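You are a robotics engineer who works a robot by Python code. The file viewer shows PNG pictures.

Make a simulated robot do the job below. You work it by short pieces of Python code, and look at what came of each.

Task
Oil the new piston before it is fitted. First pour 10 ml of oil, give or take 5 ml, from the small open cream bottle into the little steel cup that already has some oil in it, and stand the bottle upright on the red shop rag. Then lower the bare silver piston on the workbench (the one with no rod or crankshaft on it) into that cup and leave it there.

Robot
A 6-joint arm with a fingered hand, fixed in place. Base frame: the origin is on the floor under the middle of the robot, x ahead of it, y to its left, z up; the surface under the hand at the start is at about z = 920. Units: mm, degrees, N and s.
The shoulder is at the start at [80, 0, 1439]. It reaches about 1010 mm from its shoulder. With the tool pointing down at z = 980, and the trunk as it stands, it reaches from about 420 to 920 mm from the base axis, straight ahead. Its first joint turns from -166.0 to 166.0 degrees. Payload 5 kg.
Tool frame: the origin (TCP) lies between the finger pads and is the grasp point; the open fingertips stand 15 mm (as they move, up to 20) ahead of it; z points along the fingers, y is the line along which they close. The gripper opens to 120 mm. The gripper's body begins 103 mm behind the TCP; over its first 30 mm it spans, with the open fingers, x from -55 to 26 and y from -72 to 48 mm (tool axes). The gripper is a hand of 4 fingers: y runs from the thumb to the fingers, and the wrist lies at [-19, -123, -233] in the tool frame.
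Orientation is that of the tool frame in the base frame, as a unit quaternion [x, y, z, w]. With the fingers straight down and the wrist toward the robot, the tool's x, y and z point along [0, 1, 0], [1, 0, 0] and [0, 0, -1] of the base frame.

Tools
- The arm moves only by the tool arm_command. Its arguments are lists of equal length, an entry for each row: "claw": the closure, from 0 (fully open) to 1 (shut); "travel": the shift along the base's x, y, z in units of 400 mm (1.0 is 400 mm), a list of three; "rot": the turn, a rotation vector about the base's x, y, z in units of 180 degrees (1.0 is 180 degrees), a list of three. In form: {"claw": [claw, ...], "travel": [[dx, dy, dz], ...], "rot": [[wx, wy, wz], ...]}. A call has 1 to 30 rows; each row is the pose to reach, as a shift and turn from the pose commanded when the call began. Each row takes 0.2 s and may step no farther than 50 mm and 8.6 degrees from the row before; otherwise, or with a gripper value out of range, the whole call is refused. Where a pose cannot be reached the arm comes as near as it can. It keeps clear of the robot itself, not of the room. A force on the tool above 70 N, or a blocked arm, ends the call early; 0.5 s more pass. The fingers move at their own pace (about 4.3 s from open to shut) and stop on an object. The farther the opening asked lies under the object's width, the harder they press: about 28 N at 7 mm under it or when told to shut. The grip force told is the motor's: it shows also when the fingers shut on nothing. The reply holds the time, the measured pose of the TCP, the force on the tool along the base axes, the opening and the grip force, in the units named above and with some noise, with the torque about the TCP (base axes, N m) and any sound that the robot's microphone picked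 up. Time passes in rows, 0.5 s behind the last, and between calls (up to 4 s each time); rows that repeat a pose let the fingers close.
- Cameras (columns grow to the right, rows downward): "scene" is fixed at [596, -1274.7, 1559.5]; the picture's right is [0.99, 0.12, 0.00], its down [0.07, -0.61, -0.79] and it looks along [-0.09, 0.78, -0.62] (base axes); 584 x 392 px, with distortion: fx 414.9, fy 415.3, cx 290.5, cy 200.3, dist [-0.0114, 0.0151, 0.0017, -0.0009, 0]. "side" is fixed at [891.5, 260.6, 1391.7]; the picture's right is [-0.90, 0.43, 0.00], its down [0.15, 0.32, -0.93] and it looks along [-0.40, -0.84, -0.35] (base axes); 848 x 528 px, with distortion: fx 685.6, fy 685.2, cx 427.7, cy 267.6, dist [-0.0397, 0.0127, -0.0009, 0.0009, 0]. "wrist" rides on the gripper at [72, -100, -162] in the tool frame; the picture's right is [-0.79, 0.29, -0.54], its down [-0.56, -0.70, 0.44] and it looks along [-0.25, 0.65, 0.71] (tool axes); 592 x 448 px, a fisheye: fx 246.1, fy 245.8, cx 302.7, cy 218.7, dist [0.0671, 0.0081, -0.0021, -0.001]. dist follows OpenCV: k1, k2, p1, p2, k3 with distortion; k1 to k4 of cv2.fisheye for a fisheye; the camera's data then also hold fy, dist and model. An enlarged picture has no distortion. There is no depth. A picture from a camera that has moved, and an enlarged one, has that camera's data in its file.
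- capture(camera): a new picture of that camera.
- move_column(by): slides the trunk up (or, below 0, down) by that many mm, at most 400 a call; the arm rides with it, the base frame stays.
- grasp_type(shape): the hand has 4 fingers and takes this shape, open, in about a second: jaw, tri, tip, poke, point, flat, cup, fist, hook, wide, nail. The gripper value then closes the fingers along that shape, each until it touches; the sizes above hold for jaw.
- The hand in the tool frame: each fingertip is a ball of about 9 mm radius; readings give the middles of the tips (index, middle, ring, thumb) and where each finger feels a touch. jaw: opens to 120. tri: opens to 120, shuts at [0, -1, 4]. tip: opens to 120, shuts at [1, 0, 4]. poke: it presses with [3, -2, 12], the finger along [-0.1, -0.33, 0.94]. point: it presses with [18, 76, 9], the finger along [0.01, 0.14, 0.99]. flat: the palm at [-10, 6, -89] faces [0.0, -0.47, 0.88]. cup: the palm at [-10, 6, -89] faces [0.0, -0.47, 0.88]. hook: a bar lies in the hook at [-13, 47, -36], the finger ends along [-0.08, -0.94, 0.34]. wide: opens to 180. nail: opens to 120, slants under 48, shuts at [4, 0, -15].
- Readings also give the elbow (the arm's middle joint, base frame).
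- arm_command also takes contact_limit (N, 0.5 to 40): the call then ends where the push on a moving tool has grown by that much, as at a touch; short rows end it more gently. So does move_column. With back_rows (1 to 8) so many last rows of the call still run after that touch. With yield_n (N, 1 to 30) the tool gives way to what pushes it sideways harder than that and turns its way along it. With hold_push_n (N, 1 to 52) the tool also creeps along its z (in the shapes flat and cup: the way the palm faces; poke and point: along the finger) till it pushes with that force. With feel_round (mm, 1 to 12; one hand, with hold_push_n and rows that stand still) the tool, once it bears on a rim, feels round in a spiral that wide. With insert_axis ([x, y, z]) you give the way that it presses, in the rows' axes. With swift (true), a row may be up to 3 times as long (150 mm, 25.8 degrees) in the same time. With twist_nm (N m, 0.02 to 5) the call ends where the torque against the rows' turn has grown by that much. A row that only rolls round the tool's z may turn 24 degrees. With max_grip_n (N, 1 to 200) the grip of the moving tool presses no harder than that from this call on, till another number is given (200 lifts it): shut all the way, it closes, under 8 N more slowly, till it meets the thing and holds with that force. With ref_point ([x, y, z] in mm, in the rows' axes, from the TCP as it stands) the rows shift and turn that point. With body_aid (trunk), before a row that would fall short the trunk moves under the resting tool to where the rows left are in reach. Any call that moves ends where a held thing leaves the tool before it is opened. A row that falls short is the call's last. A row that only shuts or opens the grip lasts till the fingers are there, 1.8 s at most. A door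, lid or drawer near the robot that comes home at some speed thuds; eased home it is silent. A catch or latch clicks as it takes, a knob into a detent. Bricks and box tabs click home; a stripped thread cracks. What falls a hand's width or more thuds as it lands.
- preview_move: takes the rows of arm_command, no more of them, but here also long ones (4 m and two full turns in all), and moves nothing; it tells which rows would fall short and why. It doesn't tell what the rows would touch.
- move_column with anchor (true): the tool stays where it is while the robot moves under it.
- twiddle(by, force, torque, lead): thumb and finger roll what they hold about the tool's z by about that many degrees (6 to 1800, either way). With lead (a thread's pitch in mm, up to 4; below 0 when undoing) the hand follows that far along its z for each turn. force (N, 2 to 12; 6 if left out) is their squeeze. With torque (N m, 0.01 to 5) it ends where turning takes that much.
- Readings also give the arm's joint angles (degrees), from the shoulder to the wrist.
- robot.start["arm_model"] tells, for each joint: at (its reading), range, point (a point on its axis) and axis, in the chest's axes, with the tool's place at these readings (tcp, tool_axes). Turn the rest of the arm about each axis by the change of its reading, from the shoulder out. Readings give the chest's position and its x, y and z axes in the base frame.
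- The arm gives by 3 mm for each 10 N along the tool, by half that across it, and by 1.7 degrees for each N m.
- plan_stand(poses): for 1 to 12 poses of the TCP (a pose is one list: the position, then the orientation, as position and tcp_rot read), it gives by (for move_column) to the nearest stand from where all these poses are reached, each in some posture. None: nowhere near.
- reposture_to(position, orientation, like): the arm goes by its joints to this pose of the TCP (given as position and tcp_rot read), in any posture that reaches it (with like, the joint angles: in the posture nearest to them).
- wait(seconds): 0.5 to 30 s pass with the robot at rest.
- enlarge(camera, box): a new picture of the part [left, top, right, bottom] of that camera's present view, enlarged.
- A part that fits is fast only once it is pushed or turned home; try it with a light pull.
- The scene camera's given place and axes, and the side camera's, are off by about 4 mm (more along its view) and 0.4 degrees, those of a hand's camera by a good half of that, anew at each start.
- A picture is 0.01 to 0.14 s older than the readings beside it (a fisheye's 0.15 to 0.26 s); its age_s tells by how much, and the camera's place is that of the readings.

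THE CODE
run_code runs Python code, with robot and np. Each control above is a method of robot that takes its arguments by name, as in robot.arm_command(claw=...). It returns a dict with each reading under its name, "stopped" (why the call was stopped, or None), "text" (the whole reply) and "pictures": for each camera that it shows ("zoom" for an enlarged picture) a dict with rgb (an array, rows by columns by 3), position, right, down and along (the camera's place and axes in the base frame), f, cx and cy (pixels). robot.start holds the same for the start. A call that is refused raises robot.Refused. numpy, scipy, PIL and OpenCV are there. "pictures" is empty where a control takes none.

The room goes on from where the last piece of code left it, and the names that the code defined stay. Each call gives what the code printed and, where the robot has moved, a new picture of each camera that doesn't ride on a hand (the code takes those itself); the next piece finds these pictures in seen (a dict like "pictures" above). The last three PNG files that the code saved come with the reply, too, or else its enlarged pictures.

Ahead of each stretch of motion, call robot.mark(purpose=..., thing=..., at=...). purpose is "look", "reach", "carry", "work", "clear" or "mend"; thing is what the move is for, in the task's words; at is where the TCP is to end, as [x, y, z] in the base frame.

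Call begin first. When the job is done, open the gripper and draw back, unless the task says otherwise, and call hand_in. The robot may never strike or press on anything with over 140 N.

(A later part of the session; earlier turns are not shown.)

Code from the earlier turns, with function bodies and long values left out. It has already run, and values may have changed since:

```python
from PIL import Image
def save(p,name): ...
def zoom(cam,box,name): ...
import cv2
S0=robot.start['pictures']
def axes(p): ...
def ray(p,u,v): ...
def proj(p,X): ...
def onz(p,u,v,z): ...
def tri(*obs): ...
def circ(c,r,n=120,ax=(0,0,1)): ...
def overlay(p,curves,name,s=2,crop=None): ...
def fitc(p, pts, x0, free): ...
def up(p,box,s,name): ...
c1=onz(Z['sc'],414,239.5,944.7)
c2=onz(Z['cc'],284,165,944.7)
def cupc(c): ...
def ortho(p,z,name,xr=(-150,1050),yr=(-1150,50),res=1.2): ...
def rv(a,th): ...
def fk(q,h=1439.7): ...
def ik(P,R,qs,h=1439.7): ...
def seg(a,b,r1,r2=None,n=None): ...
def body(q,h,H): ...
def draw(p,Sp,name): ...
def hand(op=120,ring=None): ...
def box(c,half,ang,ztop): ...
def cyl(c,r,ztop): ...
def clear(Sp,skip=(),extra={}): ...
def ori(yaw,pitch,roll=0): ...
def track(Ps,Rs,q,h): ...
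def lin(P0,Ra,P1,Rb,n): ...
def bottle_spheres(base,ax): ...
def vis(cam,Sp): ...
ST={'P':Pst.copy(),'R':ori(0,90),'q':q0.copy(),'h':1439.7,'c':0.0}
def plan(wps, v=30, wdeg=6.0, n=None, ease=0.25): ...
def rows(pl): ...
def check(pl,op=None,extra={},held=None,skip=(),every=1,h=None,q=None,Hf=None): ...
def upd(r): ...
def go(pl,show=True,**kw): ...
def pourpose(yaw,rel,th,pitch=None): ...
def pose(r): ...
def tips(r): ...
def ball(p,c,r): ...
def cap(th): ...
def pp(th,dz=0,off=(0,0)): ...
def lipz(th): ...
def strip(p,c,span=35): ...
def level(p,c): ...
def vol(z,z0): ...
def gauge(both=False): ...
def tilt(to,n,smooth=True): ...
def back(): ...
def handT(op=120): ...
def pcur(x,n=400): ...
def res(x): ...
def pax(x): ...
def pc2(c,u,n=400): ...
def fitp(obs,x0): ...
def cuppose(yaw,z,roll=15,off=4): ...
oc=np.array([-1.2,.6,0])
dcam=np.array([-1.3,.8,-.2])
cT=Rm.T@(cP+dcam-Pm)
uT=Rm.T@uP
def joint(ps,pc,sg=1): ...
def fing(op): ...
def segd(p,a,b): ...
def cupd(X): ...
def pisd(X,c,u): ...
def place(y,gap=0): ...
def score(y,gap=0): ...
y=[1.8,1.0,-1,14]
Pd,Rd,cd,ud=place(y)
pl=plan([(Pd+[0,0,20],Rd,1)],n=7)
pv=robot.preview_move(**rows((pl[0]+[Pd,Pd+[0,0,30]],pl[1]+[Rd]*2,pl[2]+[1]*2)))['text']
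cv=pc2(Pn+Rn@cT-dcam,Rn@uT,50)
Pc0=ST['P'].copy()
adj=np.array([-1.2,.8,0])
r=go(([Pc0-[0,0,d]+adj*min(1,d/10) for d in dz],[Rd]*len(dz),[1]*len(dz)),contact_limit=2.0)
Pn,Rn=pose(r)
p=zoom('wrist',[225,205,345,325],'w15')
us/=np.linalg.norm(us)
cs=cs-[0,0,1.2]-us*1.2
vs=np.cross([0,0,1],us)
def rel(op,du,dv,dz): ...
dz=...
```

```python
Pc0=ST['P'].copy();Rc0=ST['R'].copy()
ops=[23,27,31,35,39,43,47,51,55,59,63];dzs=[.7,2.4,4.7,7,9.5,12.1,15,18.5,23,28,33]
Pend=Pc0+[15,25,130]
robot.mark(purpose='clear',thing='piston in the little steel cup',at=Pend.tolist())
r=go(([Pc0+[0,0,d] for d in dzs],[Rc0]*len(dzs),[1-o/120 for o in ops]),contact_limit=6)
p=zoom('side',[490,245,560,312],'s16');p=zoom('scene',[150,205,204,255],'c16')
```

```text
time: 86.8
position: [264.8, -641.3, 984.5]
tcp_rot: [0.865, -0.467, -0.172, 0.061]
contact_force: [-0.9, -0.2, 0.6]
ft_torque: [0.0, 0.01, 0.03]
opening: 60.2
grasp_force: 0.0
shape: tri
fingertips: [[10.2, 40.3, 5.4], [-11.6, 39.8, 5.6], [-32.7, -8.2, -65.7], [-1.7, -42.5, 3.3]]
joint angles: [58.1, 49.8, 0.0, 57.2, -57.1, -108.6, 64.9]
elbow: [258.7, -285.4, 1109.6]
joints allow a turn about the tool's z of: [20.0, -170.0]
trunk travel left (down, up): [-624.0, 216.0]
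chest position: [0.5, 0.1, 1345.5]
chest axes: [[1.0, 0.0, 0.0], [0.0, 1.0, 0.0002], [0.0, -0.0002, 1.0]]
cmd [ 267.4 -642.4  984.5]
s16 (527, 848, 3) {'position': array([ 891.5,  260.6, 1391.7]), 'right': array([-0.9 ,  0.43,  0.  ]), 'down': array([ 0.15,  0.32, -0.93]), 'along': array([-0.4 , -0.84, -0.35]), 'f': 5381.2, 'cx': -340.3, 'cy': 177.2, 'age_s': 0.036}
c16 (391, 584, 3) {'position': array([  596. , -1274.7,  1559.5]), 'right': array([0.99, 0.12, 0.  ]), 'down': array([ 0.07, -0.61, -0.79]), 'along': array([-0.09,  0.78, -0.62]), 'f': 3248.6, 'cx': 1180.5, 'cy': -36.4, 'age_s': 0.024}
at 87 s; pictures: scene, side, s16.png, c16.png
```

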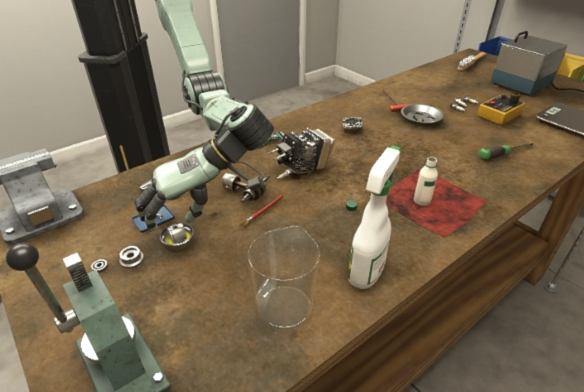

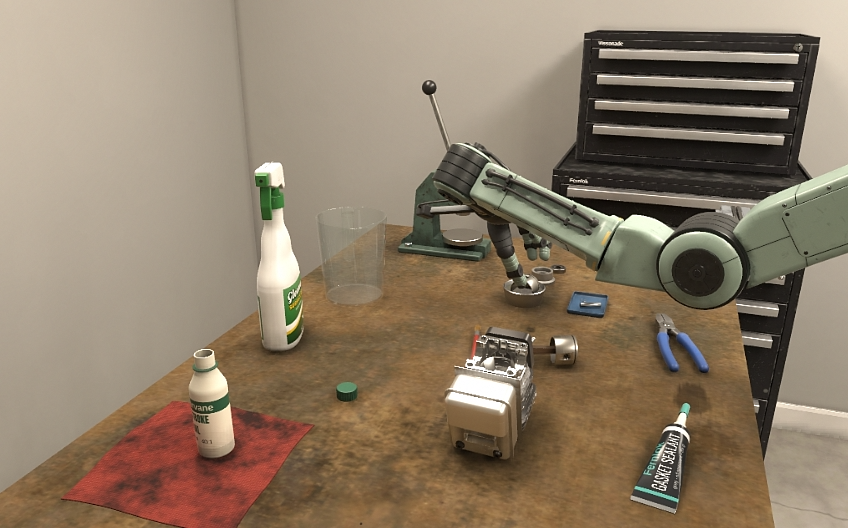

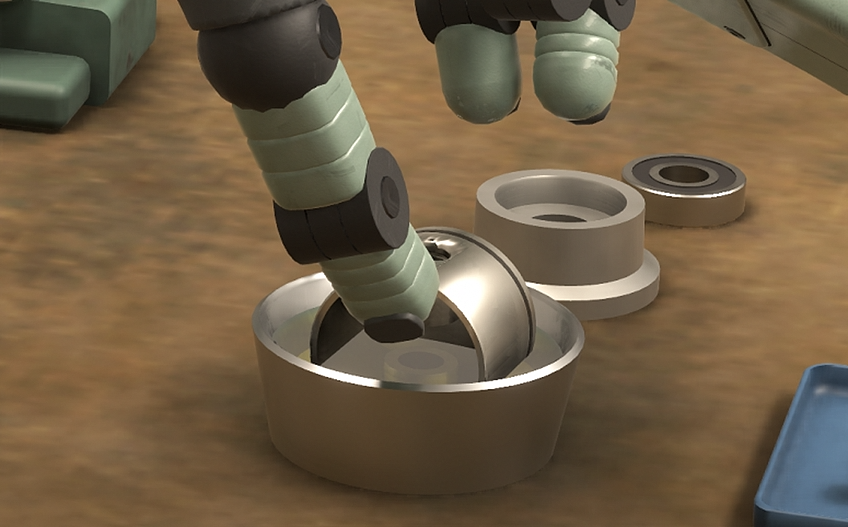

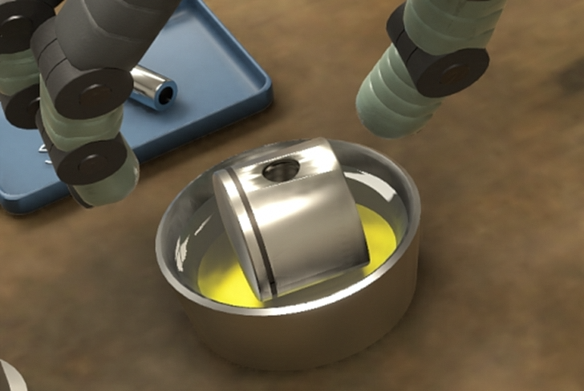

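```python
Pend=np.array([275,-625,1110.])
pl=plan([(Pend,ori(-55,86,-22),0)],n=10)
pl=(pl[0],pl[1],list(np.linspace(ST['c'],0,11)[1:]))
check(pl,Hf=handT,every=3)
pv=robot.preview_move(**rows(pl))['text'];print(pv);assert 'every row' in pv
robot.mark(purpose='clear',thing='piston in the little steel cup',at=Pend.tolist())
r=go(pl)
zoom('scene',[130,195,230,275],'c17');zoom('side',[50,330,340,528],'s17')
a=robot.capture(camera='scene')['pictures']['scene']['rgb'].astype(float);b=S0['scene']['rgb'].astype(float)
Image.fromarray(cv2.resize(np.clip(np.abs(a-b)*3,0,255).astype('uint8'),None,fx=2,fy=2)).save('diff.png')
```

```text
0 [ 268. -642.  988.] [  58.   50.   58.  -57. -109.   65.] 0.0 step 3 0.5 (18, 'cup') (76, 'studs') 
3 [ 270. -636. 1031.] [  57.   47.   71.  -60. -109.   61.] 0.0 step 17 2.5 (58, 'cup') (80, 'studs') 
6 [ 273. -629. 1080.] [  56.   45.   82.  -63. -109.   58.] 0.0 step 17 2.5 (105, 'cup') (89, 'studs') 
9 [ 275. -625. 1110.] [  55.   44.   87.  -65. -108.   57.] 0.0 step 3 0.5 (116, 'vise') (94, 'studs') 
every row is in reach
fingertips at the last pose, as now bent (base frame): [[248.0, -655.0, 1122.0], [235.0, -637.0, 1120.0], [279.0, -576.0, 1165.0], [305.0, -603.0, 1092.0]]
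time: 89.2
position: [273.8, -624.0, 1111.1]
tcp_rot: [0.866, -0.461, -0.06, 0.184]
contact_force: [0.7, -0.9, -0.2]
ft_torque: [-0.03, 0.0, -0.01]
opening: 111.8
grasp_force: 0.1
shape: tri
fingertips: [[12.2, 64.4, 4.4], [-12.4, 66.2, 4.9], [-32.7, -8.2, -65.7], [-0.1, -68.0, 3.2]]
joint angles: [54.8, 44.5, 0.0, 87.3, -65.1, -108.7, 56.4]
elbow: [256.8, -259.6, 1081.9]
joints allow a turn about the tool's z of: [10.0, -130.0]
trunk travel left (down, up): [-624.0, 216.0]
chest position: [0.7, 0.1, 1345.5]
chest axes: [[1.0, 0.0, -0.0001], [0.0, 1.0, 0.0002], [0.0001, -0.0002, 1.0]]
cmd [ 275. -625. 1110.]
c17 (391, 584, 3) {'position': array([  596. , -1274.7,  1559.5]), 'right': array([0.99, 0.12, 0.  ]), 'down': array([ 0.07, -0.61, -0.79]), 'along': array([-0.09,  0.78, -0.62]), 'f': 2031.2, 'cx': 832.9, 'cy': 26.2, 'age_s': 0.021}
s17 (527, 848, 3) {'position': array([ 891.5,  260.6, 1391.7]), 'right': array([-0.9 ,  0.43,  0.  ]), 'down': array([ 0.15,  0.32, -0.93]), 'along': array([-0.4 , -0.84, -0.35]), 'f': 1779.7, 'cx': 1037.2, 'cy': -162.4, 'age_s': 0.033}
at 89 s; pictures: scene, side, c17.png, s17.png, diff.png
```

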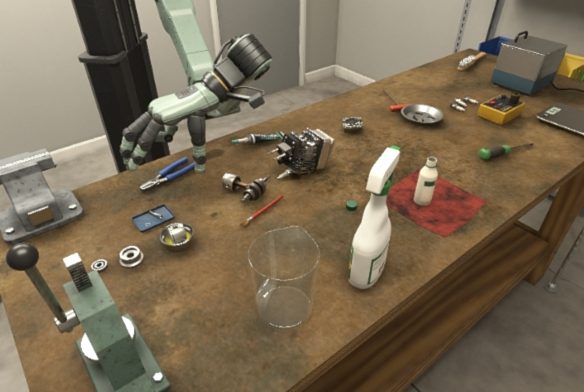

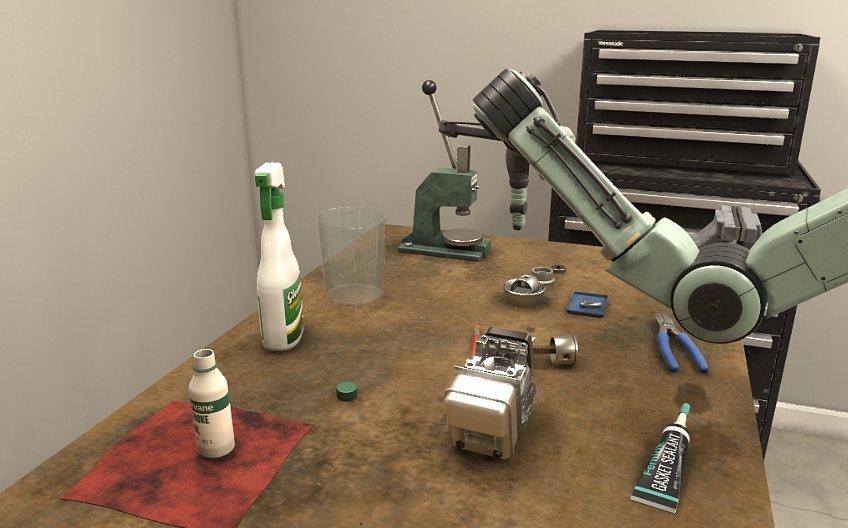

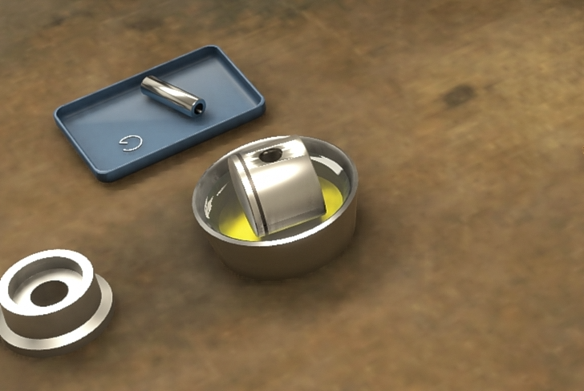

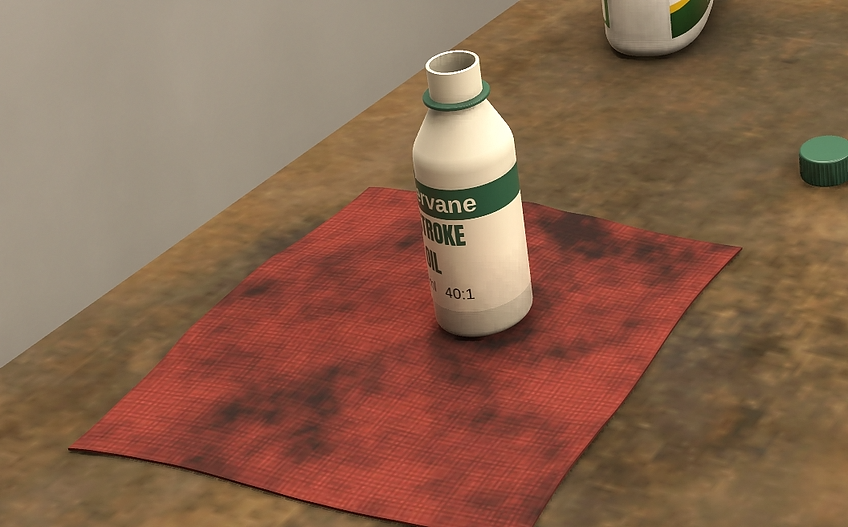

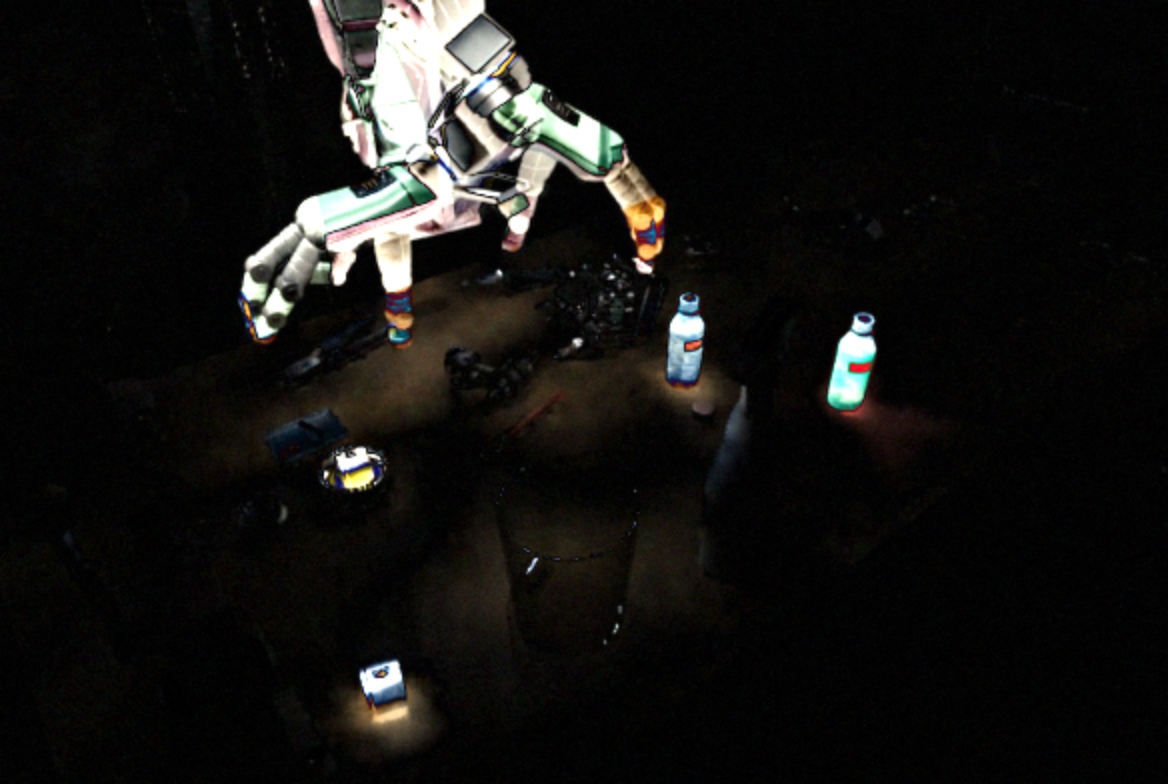

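```python
p=zoom('side',[470,255,580,325],'sc9');overlay(p,cupc(c1)[:1],'sc9.png',1)
p=zoom('scene',[150,215,206,260],'cc9');overlay(p,cupc(c2)[:1],'cc9.png',1)
```

```text
sc9 (527, 848, 3) {'position': array([ 891.5,  260.6, 1391.7]), 'right': array([-0.9 ,  0.43,  0.  ]), 'down': array([ 0.15,  0.32, -0.93]), 'along': array([-0.4 , -0.84, -0.35]), 'f': 5143.9, 'cx': -306.9, 'cy': 94.7, 'age_s': 0.033}
cc9 (391, 584, 3) {'position': array([  596. , -1274.7,  1559.5]), 'right': array([0.99, 0.12, 0.  ]), 'down': array([ 0.07, -0.61, -0.79]), 'along': array([-0.09,  0.78, -0.62]), 'f': 3606.9, 'cx': 1269.5, 'cy': -126.8, 'age_s': 0.021}
at 89 s; pictures: sc9.png, cc9.png
```

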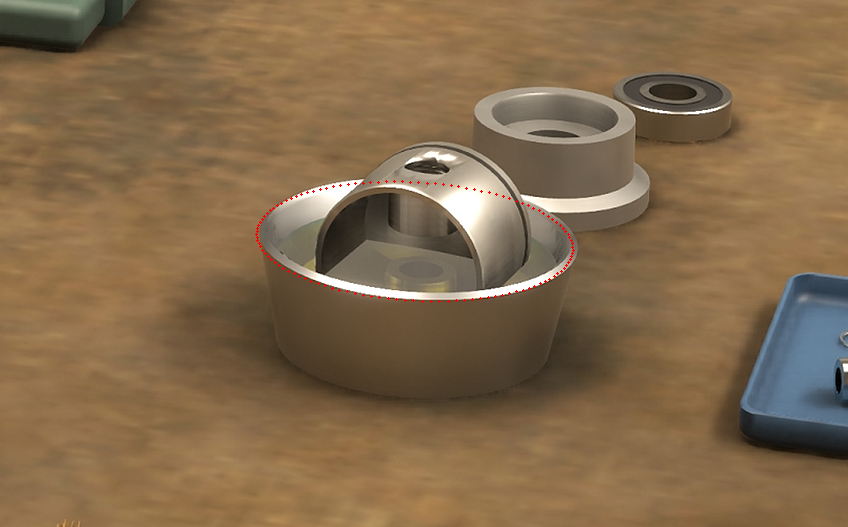

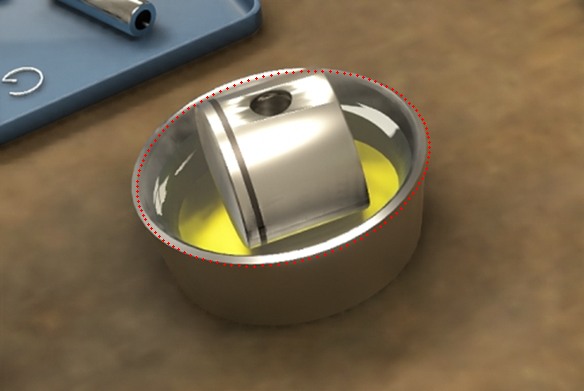

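Request:
hand_in()

```text
Handed in.
```

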